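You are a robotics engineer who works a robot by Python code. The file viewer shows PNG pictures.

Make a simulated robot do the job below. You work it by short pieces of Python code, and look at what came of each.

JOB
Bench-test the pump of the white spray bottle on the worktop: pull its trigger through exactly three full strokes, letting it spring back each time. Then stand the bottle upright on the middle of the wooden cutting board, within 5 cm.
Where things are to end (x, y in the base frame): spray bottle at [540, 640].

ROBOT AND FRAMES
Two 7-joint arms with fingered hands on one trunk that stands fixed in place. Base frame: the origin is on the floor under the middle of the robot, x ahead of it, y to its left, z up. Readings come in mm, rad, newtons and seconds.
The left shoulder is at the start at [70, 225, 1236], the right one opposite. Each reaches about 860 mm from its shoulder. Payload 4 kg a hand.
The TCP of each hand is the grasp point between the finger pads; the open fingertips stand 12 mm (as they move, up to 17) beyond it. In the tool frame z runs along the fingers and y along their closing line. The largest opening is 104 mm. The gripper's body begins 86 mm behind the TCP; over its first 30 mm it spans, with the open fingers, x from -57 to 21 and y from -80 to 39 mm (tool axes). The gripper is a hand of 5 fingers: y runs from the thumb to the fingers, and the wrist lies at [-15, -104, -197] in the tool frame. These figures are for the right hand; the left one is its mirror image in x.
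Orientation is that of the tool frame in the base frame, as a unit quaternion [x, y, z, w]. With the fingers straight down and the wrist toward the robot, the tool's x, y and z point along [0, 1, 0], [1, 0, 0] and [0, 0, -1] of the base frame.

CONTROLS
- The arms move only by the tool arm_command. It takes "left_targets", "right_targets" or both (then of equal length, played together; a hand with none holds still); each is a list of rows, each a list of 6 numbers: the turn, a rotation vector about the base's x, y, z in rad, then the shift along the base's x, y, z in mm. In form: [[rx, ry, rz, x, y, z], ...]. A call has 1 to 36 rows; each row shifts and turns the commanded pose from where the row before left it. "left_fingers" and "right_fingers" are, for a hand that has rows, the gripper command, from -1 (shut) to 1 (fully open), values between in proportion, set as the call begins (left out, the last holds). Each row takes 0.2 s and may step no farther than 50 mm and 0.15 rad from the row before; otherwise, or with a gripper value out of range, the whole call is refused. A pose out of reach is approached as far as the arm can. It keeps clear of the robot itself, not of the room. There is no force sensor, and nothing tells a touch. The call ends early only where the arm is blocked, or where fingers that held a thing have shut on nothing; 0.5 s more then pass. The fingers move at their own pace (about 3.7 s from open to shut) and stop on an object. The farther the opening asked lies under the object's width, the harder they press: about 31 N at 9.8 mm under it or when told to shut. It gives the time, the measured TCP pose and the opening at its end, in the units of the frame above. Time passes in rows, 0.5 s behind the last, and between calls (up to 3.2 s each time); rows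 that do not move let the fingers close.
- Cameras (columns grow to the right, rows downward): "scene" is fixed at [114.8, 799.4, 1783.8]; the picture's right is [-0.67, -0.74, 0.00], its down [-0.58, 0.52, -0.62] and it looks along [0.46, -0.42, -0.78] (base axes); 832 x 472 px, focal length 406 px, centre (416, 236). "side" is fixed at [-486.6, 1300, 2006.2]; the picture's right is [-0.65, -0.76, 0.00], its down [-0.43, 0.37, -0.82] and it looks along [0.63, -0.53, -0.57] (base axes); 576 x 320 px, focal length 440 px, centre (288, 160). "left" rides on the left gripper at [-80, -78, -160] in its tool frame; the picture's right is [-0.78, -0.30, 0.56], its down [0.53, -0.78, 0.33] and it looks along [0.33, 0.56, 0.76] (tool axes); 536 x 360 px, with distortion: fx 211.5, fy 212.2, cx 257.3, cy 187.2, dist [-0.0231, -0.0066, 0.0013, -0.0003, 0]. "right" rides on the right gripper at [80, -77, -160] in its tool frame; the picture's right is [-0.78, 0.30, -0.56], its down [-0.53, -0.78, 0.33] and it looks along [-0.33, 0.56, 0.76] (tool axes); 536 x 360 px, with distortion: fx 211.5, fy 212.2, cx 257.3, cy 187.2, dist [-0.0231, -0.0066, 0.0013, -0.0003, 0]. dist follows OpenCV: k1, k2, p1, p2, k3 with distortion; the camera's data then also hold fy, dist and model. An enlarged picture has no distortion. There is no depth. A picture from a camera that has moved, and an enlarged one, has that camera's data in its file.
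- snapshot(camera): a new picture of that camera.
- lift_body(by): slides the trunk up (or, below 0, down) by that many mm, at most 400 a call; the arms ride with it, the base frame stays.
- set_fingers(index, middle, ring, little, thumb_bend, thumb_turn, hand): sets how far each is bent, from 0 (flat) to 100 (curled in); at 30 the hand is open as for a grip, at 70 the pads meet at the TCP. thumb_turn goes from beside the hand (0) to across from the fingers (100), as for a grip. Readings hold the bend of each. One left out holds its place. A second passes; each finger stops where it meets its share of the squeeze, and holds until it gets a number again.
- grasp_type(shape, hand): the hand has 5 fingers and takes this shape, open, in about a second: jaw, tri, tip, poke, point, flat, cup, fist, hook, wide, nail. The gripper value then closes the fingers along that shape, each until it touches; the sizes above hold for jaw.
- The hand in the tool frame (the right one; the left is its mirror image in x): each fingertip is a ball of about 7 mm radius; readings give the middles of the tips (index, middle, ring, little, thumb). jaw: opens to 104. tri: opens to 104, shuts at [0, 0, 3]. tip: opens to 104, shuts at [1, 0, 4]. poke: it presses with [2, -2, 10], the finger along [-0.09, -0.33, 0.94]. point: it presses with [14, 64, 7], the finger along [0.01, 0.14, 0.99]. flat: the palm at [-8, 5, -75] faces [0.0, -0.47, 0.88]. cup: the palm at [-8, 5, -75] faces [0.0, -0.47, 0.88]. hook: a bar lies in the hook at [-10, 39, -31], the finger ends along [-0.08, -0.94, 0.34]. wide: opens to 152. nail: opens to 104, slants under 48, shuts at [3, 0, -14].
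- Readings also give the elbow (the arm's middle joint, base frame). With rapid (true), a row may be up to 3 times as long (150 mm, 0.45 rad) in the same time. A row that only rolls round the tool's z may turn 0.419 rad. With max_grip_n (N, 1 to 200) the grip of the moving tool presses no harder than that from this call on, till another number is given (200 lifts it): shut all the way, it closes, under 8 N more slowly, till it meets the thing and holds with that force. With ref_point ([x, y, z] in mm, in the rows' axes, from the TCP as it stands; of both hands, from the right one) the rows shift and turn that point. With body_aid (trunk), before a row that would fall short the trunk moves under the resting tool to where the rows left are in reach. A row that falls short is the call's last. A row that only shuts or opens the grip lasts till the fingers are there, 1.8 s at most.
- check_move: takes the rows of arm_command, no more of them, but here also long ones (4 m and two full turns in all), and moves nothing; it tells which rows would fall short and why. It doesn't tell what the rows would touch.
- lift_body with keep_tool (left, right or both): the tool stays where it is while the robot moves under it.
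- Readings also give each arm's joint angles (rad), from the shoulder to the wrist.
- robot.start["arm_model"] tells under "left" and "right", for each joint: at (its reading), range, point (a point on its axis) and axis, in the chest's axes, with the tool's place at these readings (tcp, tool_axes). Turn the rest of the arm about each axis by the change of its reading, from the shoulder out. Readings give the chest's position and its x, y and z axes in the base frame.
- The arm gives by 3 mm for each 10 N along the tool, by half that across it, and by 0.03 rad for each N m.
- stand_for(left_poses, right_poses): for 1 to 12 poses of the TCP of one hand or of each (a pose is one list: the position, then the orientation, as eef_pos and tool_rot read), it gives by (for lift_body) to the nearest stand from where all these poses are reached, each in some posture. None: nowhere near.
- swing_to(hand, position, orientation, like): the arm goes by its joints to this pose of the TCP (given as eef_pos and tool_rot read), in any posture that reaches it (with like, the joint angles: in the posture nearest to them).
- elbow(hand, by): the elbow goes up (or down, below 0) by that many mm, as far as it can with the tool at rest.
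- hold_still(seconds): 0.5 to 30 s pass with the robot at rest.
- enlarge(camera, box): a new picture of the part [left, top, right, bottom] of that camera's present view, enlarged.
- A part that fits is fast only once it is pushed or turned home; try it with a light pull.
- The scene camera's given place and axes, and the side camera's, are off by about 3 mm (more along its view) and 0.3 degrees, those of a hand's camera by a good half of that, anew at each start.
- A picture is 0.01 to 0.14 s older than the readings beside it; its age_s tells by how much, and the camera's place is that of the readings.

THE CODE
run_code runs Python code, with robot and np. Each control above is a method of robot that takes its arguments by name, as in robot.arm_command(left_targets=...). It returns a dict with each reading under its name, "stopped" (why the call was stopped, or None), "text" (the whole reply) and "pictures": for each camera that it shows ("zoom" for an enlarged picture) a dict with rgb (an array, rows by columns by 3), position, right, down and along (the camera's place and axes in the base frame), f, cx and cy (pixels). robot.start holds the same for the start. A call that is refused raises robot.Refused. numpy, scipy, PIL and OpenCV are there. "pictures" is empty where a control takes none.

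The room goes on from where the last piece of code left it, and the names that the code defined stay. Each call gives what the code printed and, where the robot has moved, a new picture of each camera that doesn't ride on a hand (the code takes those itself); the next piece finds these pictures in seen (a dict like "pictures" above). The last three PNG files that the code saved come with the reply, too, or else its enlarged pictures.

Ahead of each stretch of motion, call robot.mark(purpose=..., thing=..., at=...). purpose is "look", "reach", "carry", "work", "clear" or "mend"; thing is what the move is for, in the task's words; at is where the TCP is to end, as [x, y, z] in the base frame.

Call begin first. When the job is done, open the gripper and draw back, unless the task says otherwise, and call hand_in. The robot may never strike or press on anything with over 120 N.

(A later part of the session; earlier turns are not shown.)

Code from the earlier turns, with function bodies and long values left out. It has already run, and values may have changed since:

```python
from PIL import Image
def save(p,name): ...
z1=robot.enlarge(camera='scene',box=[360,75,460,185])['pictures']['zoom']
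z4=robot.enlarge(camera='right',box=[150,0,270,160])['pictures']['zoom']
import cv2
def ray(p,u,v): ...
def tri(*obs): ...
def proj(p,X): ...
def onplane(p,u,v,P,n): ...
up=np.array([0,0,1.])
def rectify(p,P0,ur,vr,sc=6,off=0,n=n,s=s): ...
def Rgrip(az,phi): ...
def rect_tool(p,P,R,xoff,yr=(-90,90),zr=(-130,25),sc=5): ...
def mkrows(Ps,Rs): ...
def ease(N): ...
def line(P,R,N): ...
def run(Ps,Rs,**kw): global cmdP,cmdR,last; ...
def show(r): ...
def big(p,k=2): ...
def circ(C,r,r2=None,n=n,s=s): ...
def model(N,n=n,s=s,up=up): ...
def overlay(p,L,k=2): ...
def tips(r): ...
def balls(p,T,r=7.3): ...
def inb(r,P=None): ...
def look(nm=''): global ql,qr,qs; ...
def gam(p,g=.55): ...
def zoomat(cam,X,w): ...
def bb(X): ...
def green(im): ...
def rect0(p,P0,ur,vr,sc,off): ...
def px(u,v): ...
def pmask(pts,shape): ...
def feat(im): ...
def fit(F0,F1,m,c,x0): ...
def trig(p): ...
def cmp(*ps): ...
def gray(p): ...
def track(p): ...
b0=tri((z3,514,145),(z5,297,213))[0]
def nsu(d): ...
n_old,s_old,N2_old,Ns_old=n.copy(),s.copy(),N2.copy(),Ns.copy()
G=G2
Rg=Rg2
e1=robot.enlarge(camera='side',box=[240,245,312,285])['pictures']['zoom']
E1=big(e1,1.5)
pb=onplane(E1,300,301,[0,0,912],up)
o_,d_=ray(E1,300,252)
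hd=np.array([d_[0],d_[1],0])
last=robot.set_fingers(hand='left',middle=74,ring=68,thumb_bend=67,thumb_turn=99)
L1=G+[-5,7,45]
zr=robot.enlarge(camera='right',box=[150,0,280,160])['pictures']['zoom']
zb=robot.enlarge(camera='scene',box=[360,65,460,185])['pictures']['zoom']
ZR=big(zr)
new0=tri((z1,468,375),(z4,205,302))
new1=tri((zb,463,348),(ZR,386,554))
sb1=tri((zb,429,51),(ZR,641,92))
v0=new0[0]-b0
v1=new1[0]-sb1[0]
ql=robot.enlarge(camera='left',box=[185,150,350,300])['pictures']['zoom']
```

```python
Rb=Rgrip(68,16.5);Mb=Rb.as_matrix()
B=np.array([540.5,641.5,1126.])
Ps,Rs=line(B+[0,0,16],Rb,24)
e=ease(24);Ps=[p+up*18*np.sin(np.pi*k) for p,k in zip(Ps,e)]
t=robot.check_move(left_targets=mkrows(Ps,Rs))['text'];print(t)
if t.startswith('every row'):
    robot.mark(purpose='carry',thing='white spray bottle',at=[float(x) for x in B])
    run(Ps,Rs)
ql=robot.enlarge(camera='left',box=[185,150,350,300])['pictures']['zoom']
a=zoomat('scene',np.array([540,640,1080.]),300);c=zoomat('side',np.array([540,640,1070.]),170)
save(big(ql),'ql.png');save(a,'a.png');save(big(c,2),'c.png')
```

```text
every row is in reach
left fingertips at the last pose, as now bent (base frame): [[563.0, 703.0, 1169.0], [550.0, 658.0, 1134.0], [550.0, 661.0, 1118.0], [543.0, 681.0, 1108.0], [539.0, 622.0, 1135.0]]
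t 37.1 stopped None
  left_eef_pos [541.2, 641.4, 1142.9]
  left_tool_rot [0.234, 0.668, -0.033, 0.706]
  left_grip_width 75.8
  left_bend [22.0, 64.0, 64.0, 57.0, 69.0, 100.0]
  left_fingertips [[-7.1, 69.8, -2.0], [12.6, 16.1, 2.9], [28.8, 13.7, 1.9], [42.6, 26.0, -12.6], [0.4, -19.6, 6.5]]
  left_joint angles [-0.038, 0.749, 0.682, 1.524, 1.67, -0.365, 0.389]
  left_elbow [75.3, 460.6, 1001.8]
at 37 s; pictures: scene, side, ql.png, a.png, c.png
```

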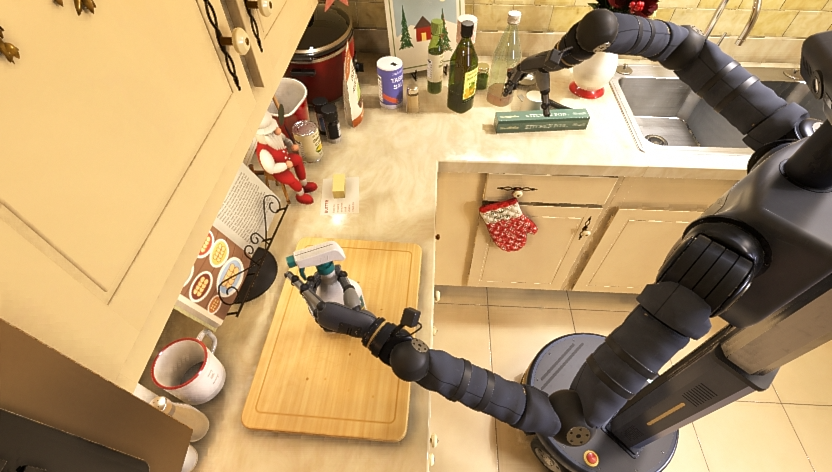

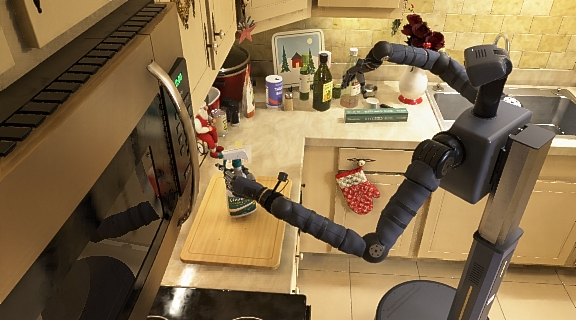

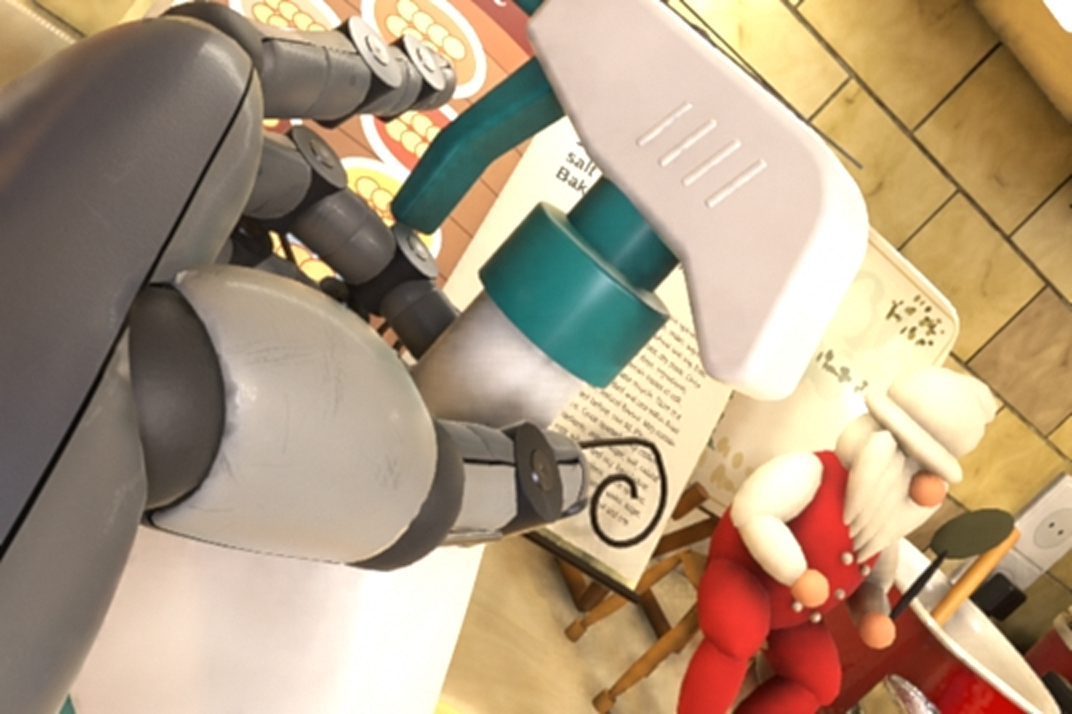

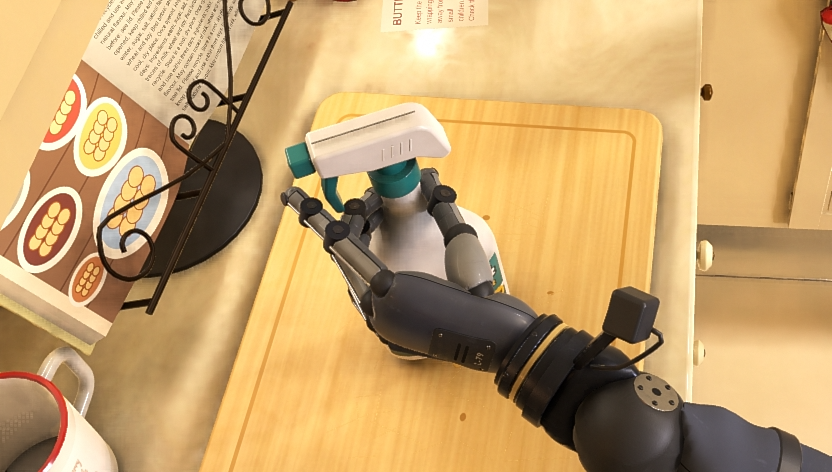

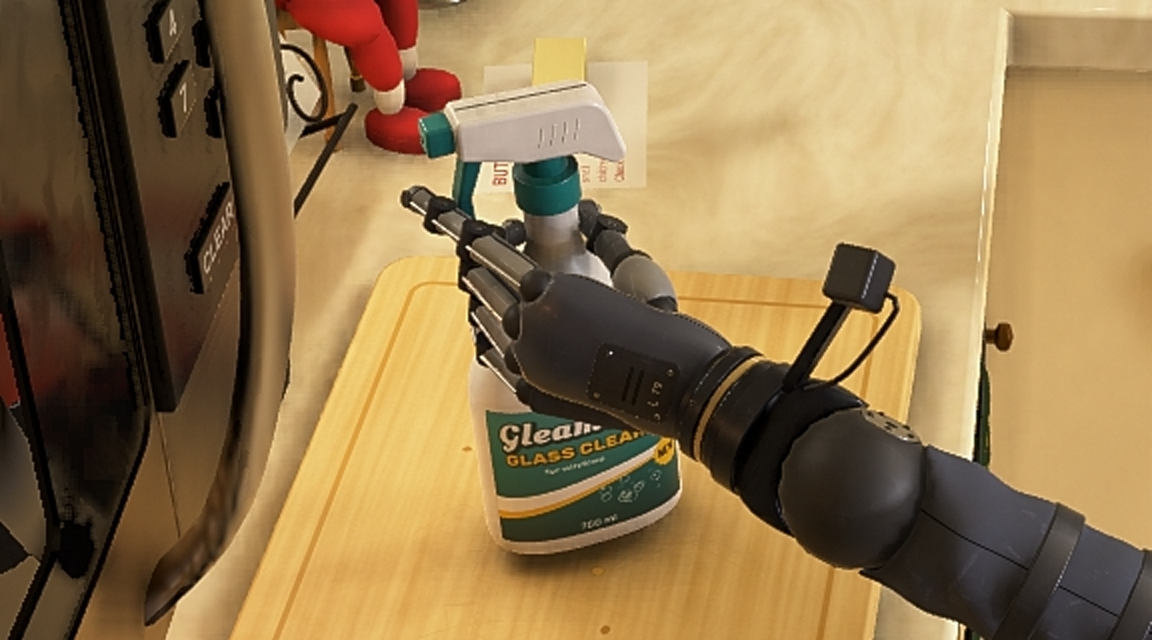

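```python
c0=zoomat('side',np.array([540,640,960.]),80)
B=np.array([540.5,641.5,1123.])
robot.mark(purpose='carry',thing='white spray bottle',at=[float(x) for x in B])
run(*line(B,Rb,5))
ql=robot.enlarge(camera='left',box=[185,150,350,300])['pictures']['zoom']
c1=zoomat('side',np.array([540,640,960.]),80)
save(big(ql),'ql.png');Image.fromarray(np.hstack([c0['rgb'],c1['rgb']]).astype(np.uint8)).save('c.png')
g0_,g1_=[cv2.cvtColor(np.asarray(p['rgb']).astype(np.uint8),cv2.COLOR_RGB2GRAY) for p in(c0,c1)]
_,v,_,l=cv2.minMaxLoc(cv2.matchTemplate(g1_,g0_[70:170,220:350],cv2.TM_CCOEFF_NORMED))
pp=proj(c0,[[520,650,990],[520,650,980]]);print('label sank by',(l[1]-70)/(pp[1,1]-pp[0,1])*10,'mm; side px',l[0]-220,v)
```

```text
t 38.6 stopped None
  left_eef_pos [537.7, 639.4, 1130.4]
  left_tool_rot [0.236, 0.666, -0.03, 0.707]
  left_grip_width 75.8
  left_bend [22.0, 64.0, 64.0, 57.0, 69.0, 100.0]
  left_fingertips [[-7.1, 69.8, -2.0], [12.6, 16.1, 2.9], [28.8, 13.7, 1.9], [42.6, 26.0, -12.6], [0.1, -19.3, 6.0]]
  left_joint angles [-0.007, 0.696, 0.696, 1.499, 1.717, -0.398, 0.272]
  left_elbow [86.7, 446.4, 988.5]
label sank by 10.456762660642918 mm; side px 4 0.894484281539917
at 39 s; pictures: scene, side, ql.png, c.png
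```

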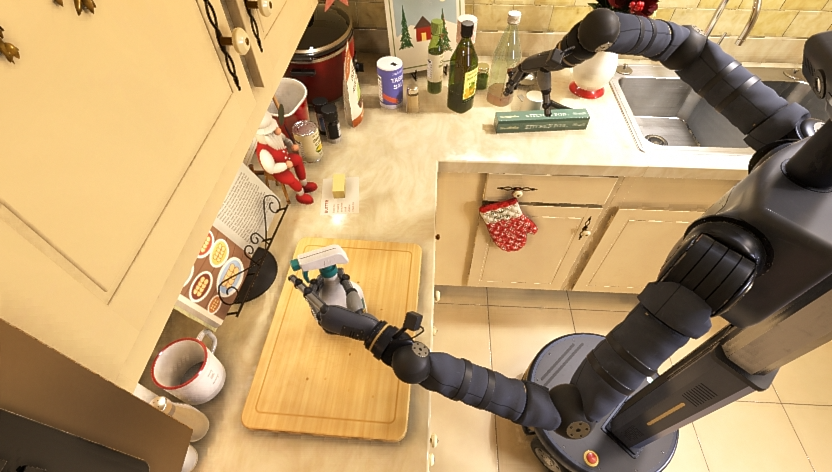

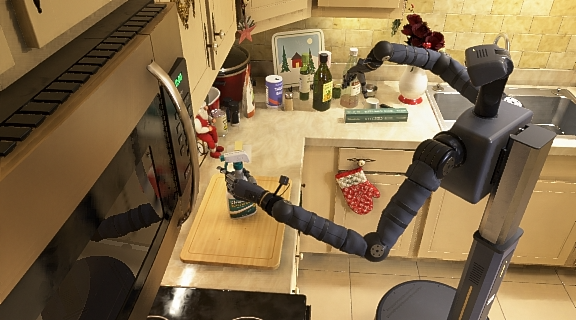

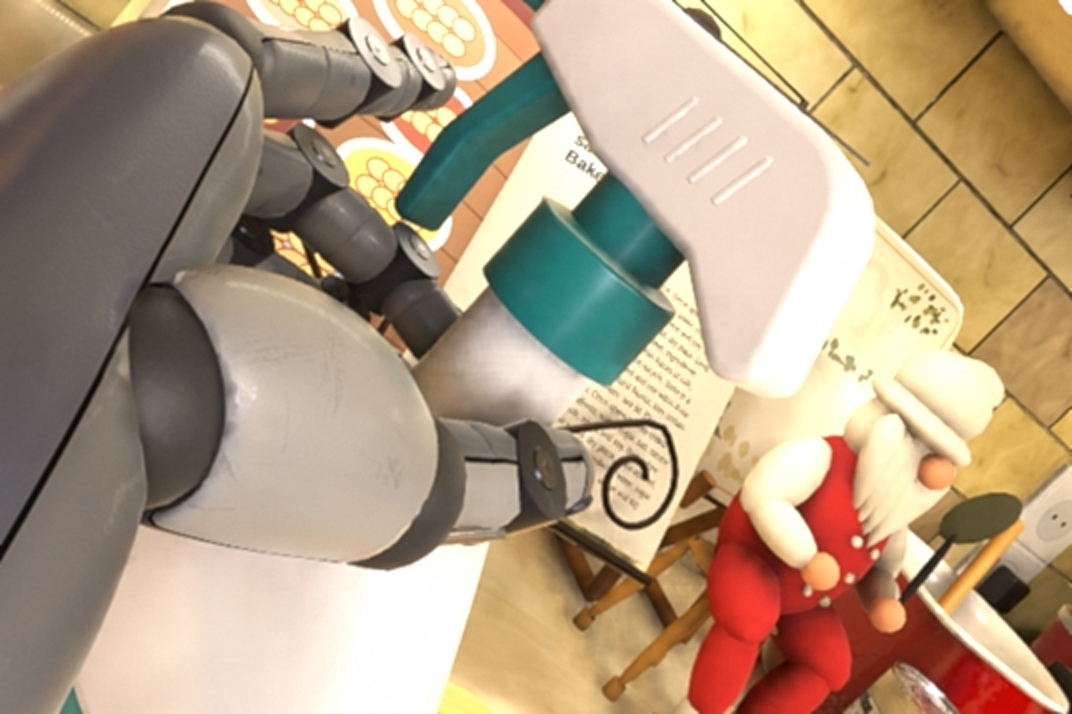

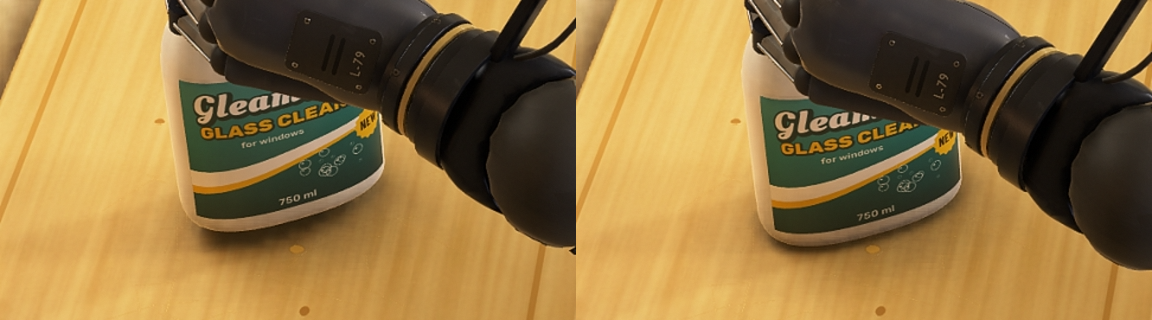

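```python
Out=B-120*Mb[:,2]+[0,0,15]
robot.mark(purpose='clear',thing='white spray bottle',at=[float(x) for x in Out])
last=robot.set_fingers(hand='left',middle=57,ring=52,little=48,thumb_bend=42);show(last)
ql=robot.enlarge(camera='left',box=[185,150,350,300])['pictures']['zoom']
a=zoomat('scene',np.array([540,640,1130.]),140)
save(big(ql),'ql.png');save(a,'a.png')
```

```text
t 40.3 stopped None
  left_eef_pos [540.3, 640.8, 1123.5]
  left_tool_rot [0.233, 0.667, -0.034, 0.707]
  left_grip_width 99.8
  left_bend [22.0, 56.0, 52.0, 48.0, 43.0, 98.0]
  left_fingertips [[-7.1, 69.8, -2.0], [11.0, 24.7, 4.3], [28.6, 31.6, 0.5], [42.8, 37.3, -12.2], [-1.6, -44.1, 3.3]]
  left_joint angles [-0.002, 0.691, 0.695, 1.487, 1.721, -0.403, 0.265]
  left_elbow [84.6, 445.0, 989.6]
at 40 s; pictures: scene, side, ql.png, a.png
```

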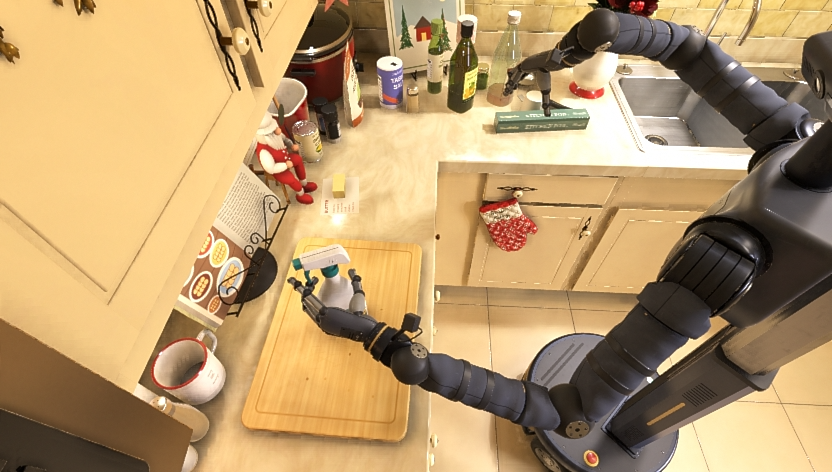

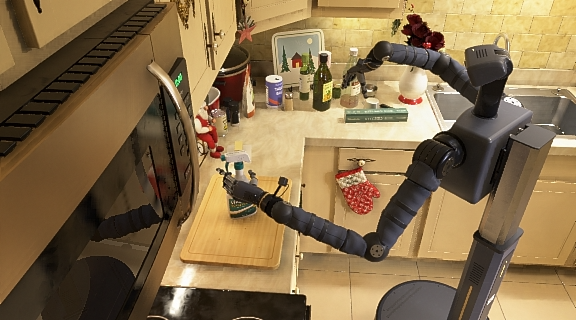

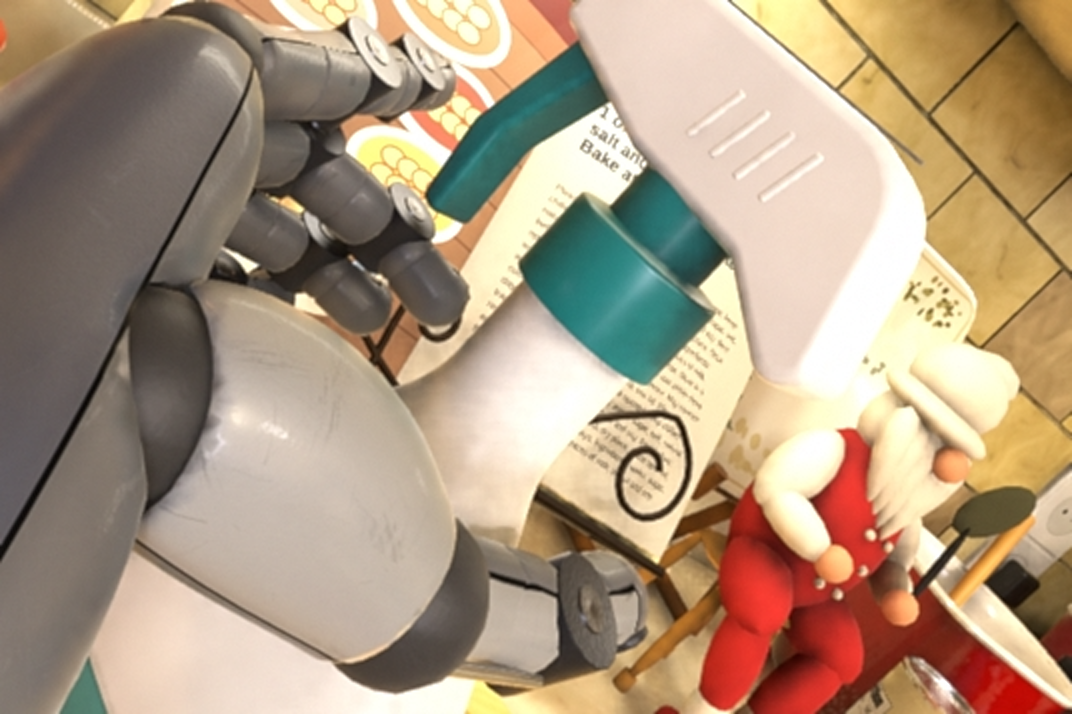

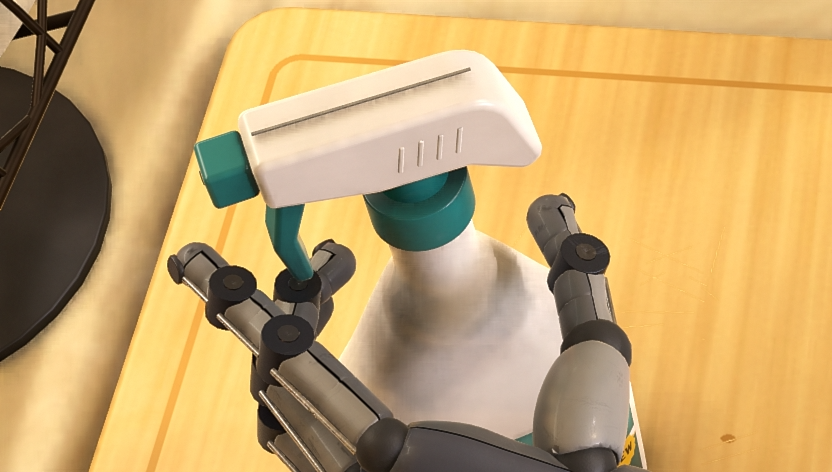

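```python
Out=B-135*Mb[:,2]+[0,-15,30]
robot.mark(purpose='clear',thing='white spray bottle',at=[float(x) for x in Out])
run(*line(B-55*Mb[:,2],Rb,4))
run(*line(Out,Rb,7),left_fingers=1)
a=zoomat('scene',np.array([540,640,1000.]),400);c=zoomat('side',np.array([540,640,1070.]),170)
p=robot.snapshot(camera='left')['pictures']['left']
a_=np.radians(72);nn=np.array([np.cos(a_),np.sin(a_),0]);ss=np.array([-nn[1],nn[0],0])
Lm=model(np.array([540,640,1203.]),nn,ss)+[circ(np.array([540,640,934.]),50)]
Image.fromarray(overlay(a,Lm,1)).save('a.png');Image.fromarray(overlay(c,Lm,2)).save('c.png');Image.fromarray(overlay(p,Lm[:4],2)).save('ql.png')
```

```text
t 41.6 stopped None
  left_eef_pos [488.0, 661.8, 1123.2]
  left_tool_rot [0.233, 0.668, -0.033, 0.706]
  left_grip_width 99.8
  left_bend [22.0, 56.0, 52.0, 48.0, 43.0, 98.0]
  left_fingertips [[-7.1, 69.8, -2.0], [11.0, 24.7, 4.3], [28.6, 31.6, 0.5], [42.8, 37.3, -12.2], [-1.6, -44.1, 3.3]]
  left_joint angles [-0.098, 0.661, 0.862, 1.518, 1.791, -0.518, 0.213]
  left_elbow [58.6, 441.3, 985.0]
t 43.3 stopped None
  left_eef_pos [414.8, 677.5, 1151.5]
  left_tool_rot [0.233, 0.667, -0.034, 0.707]
  left_grip_width 97.7
  left_bend [33.0, 30.0, 30.0, 31.0, 34.0, 97.0]
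  left_fingertips [[-5.8, 54.9, 3.6], [11.2, 59.4, 4.6], [28.6, 59.8, -0.1], [43.4, 57.0, -18.8], [0.7, -59.1, 1.2]]
  left_joint angles [-0.278, 0.66, 1.08, 1.613, 1.845, -0.62, 0.286]
  left_elbow [12.7, 442.5, 990.5]
at 44 s; pictures: scene, side, a.png, c.png, ql.png
```

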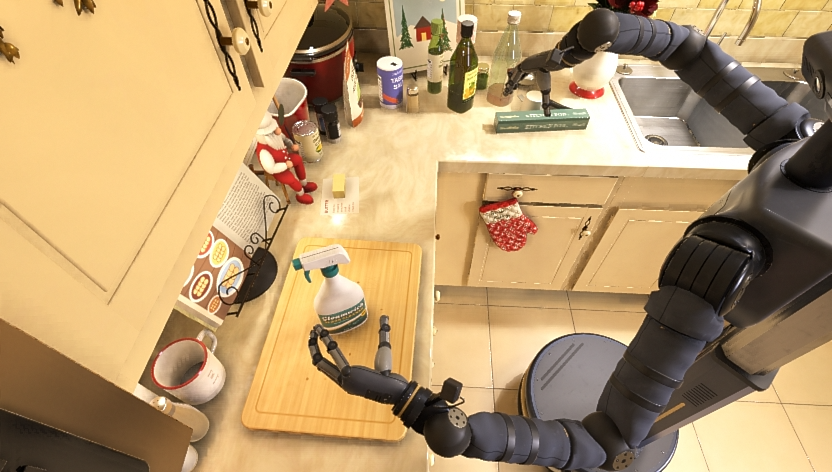

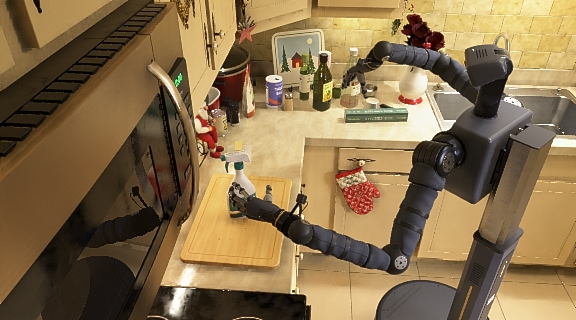

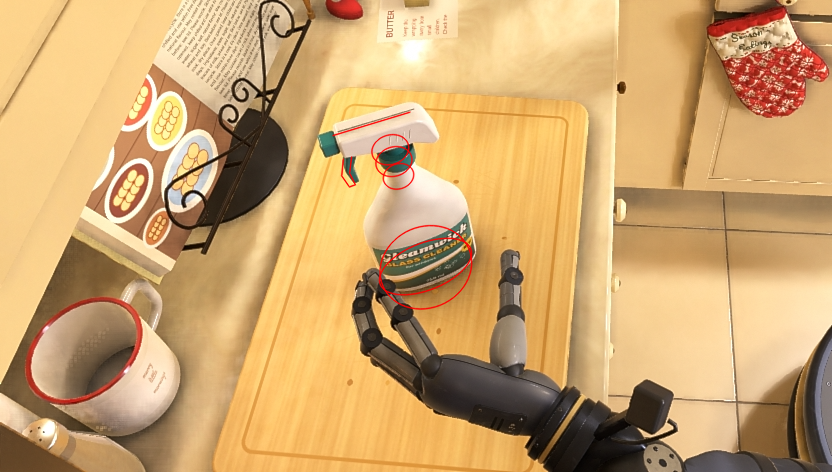

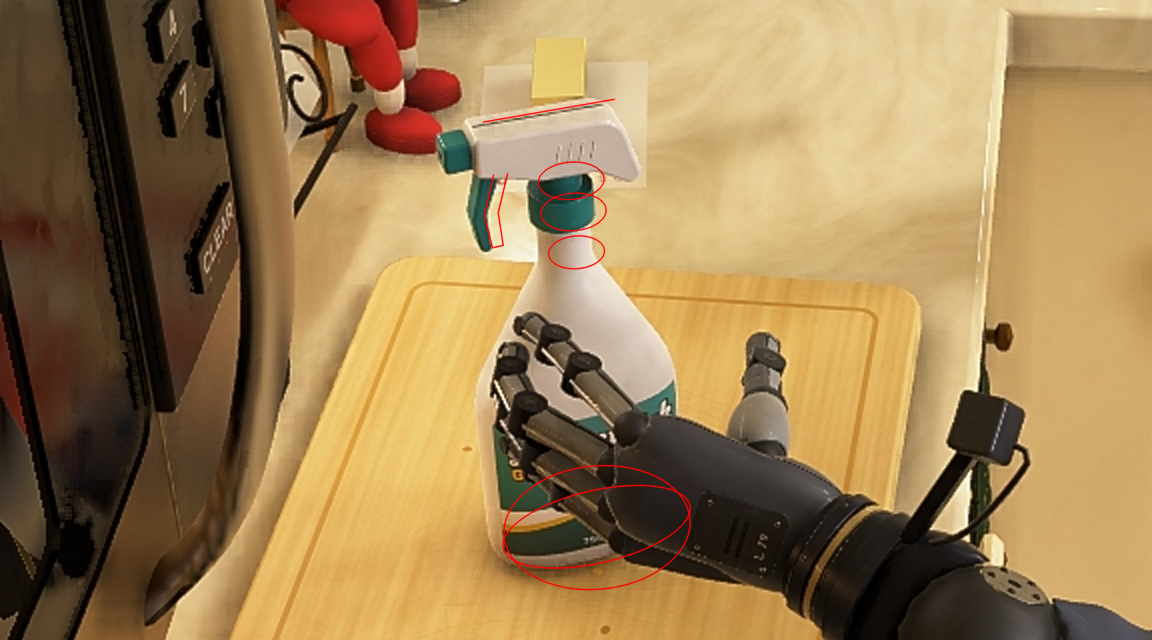

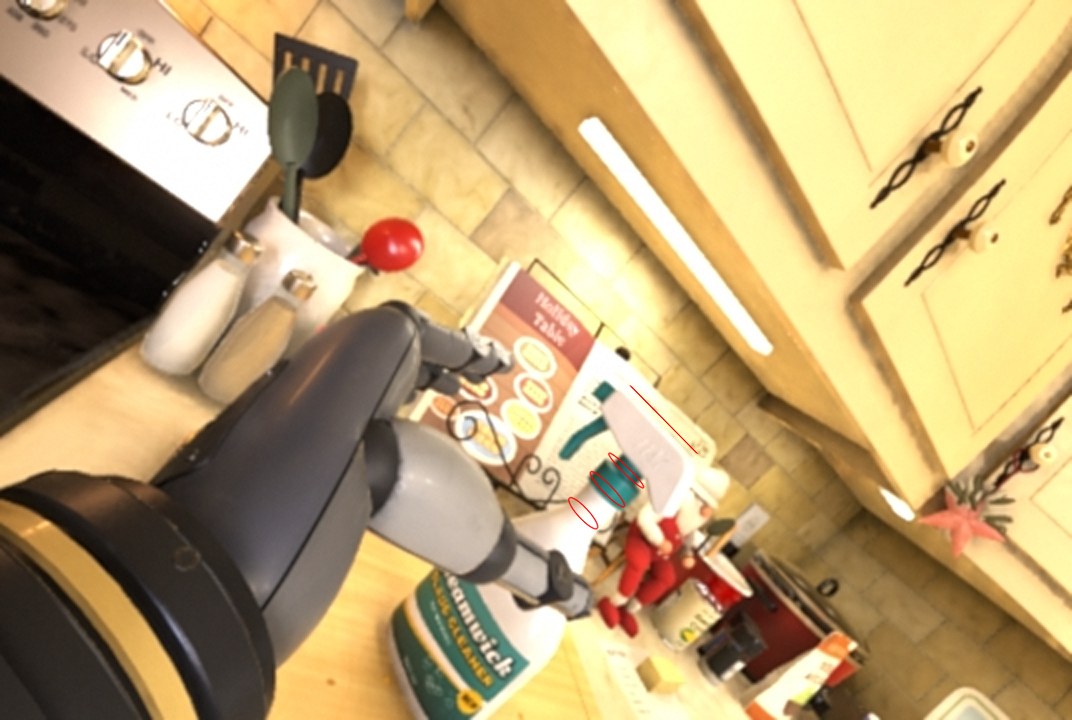

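Request:
hand_in()

```text
Handed in.
```

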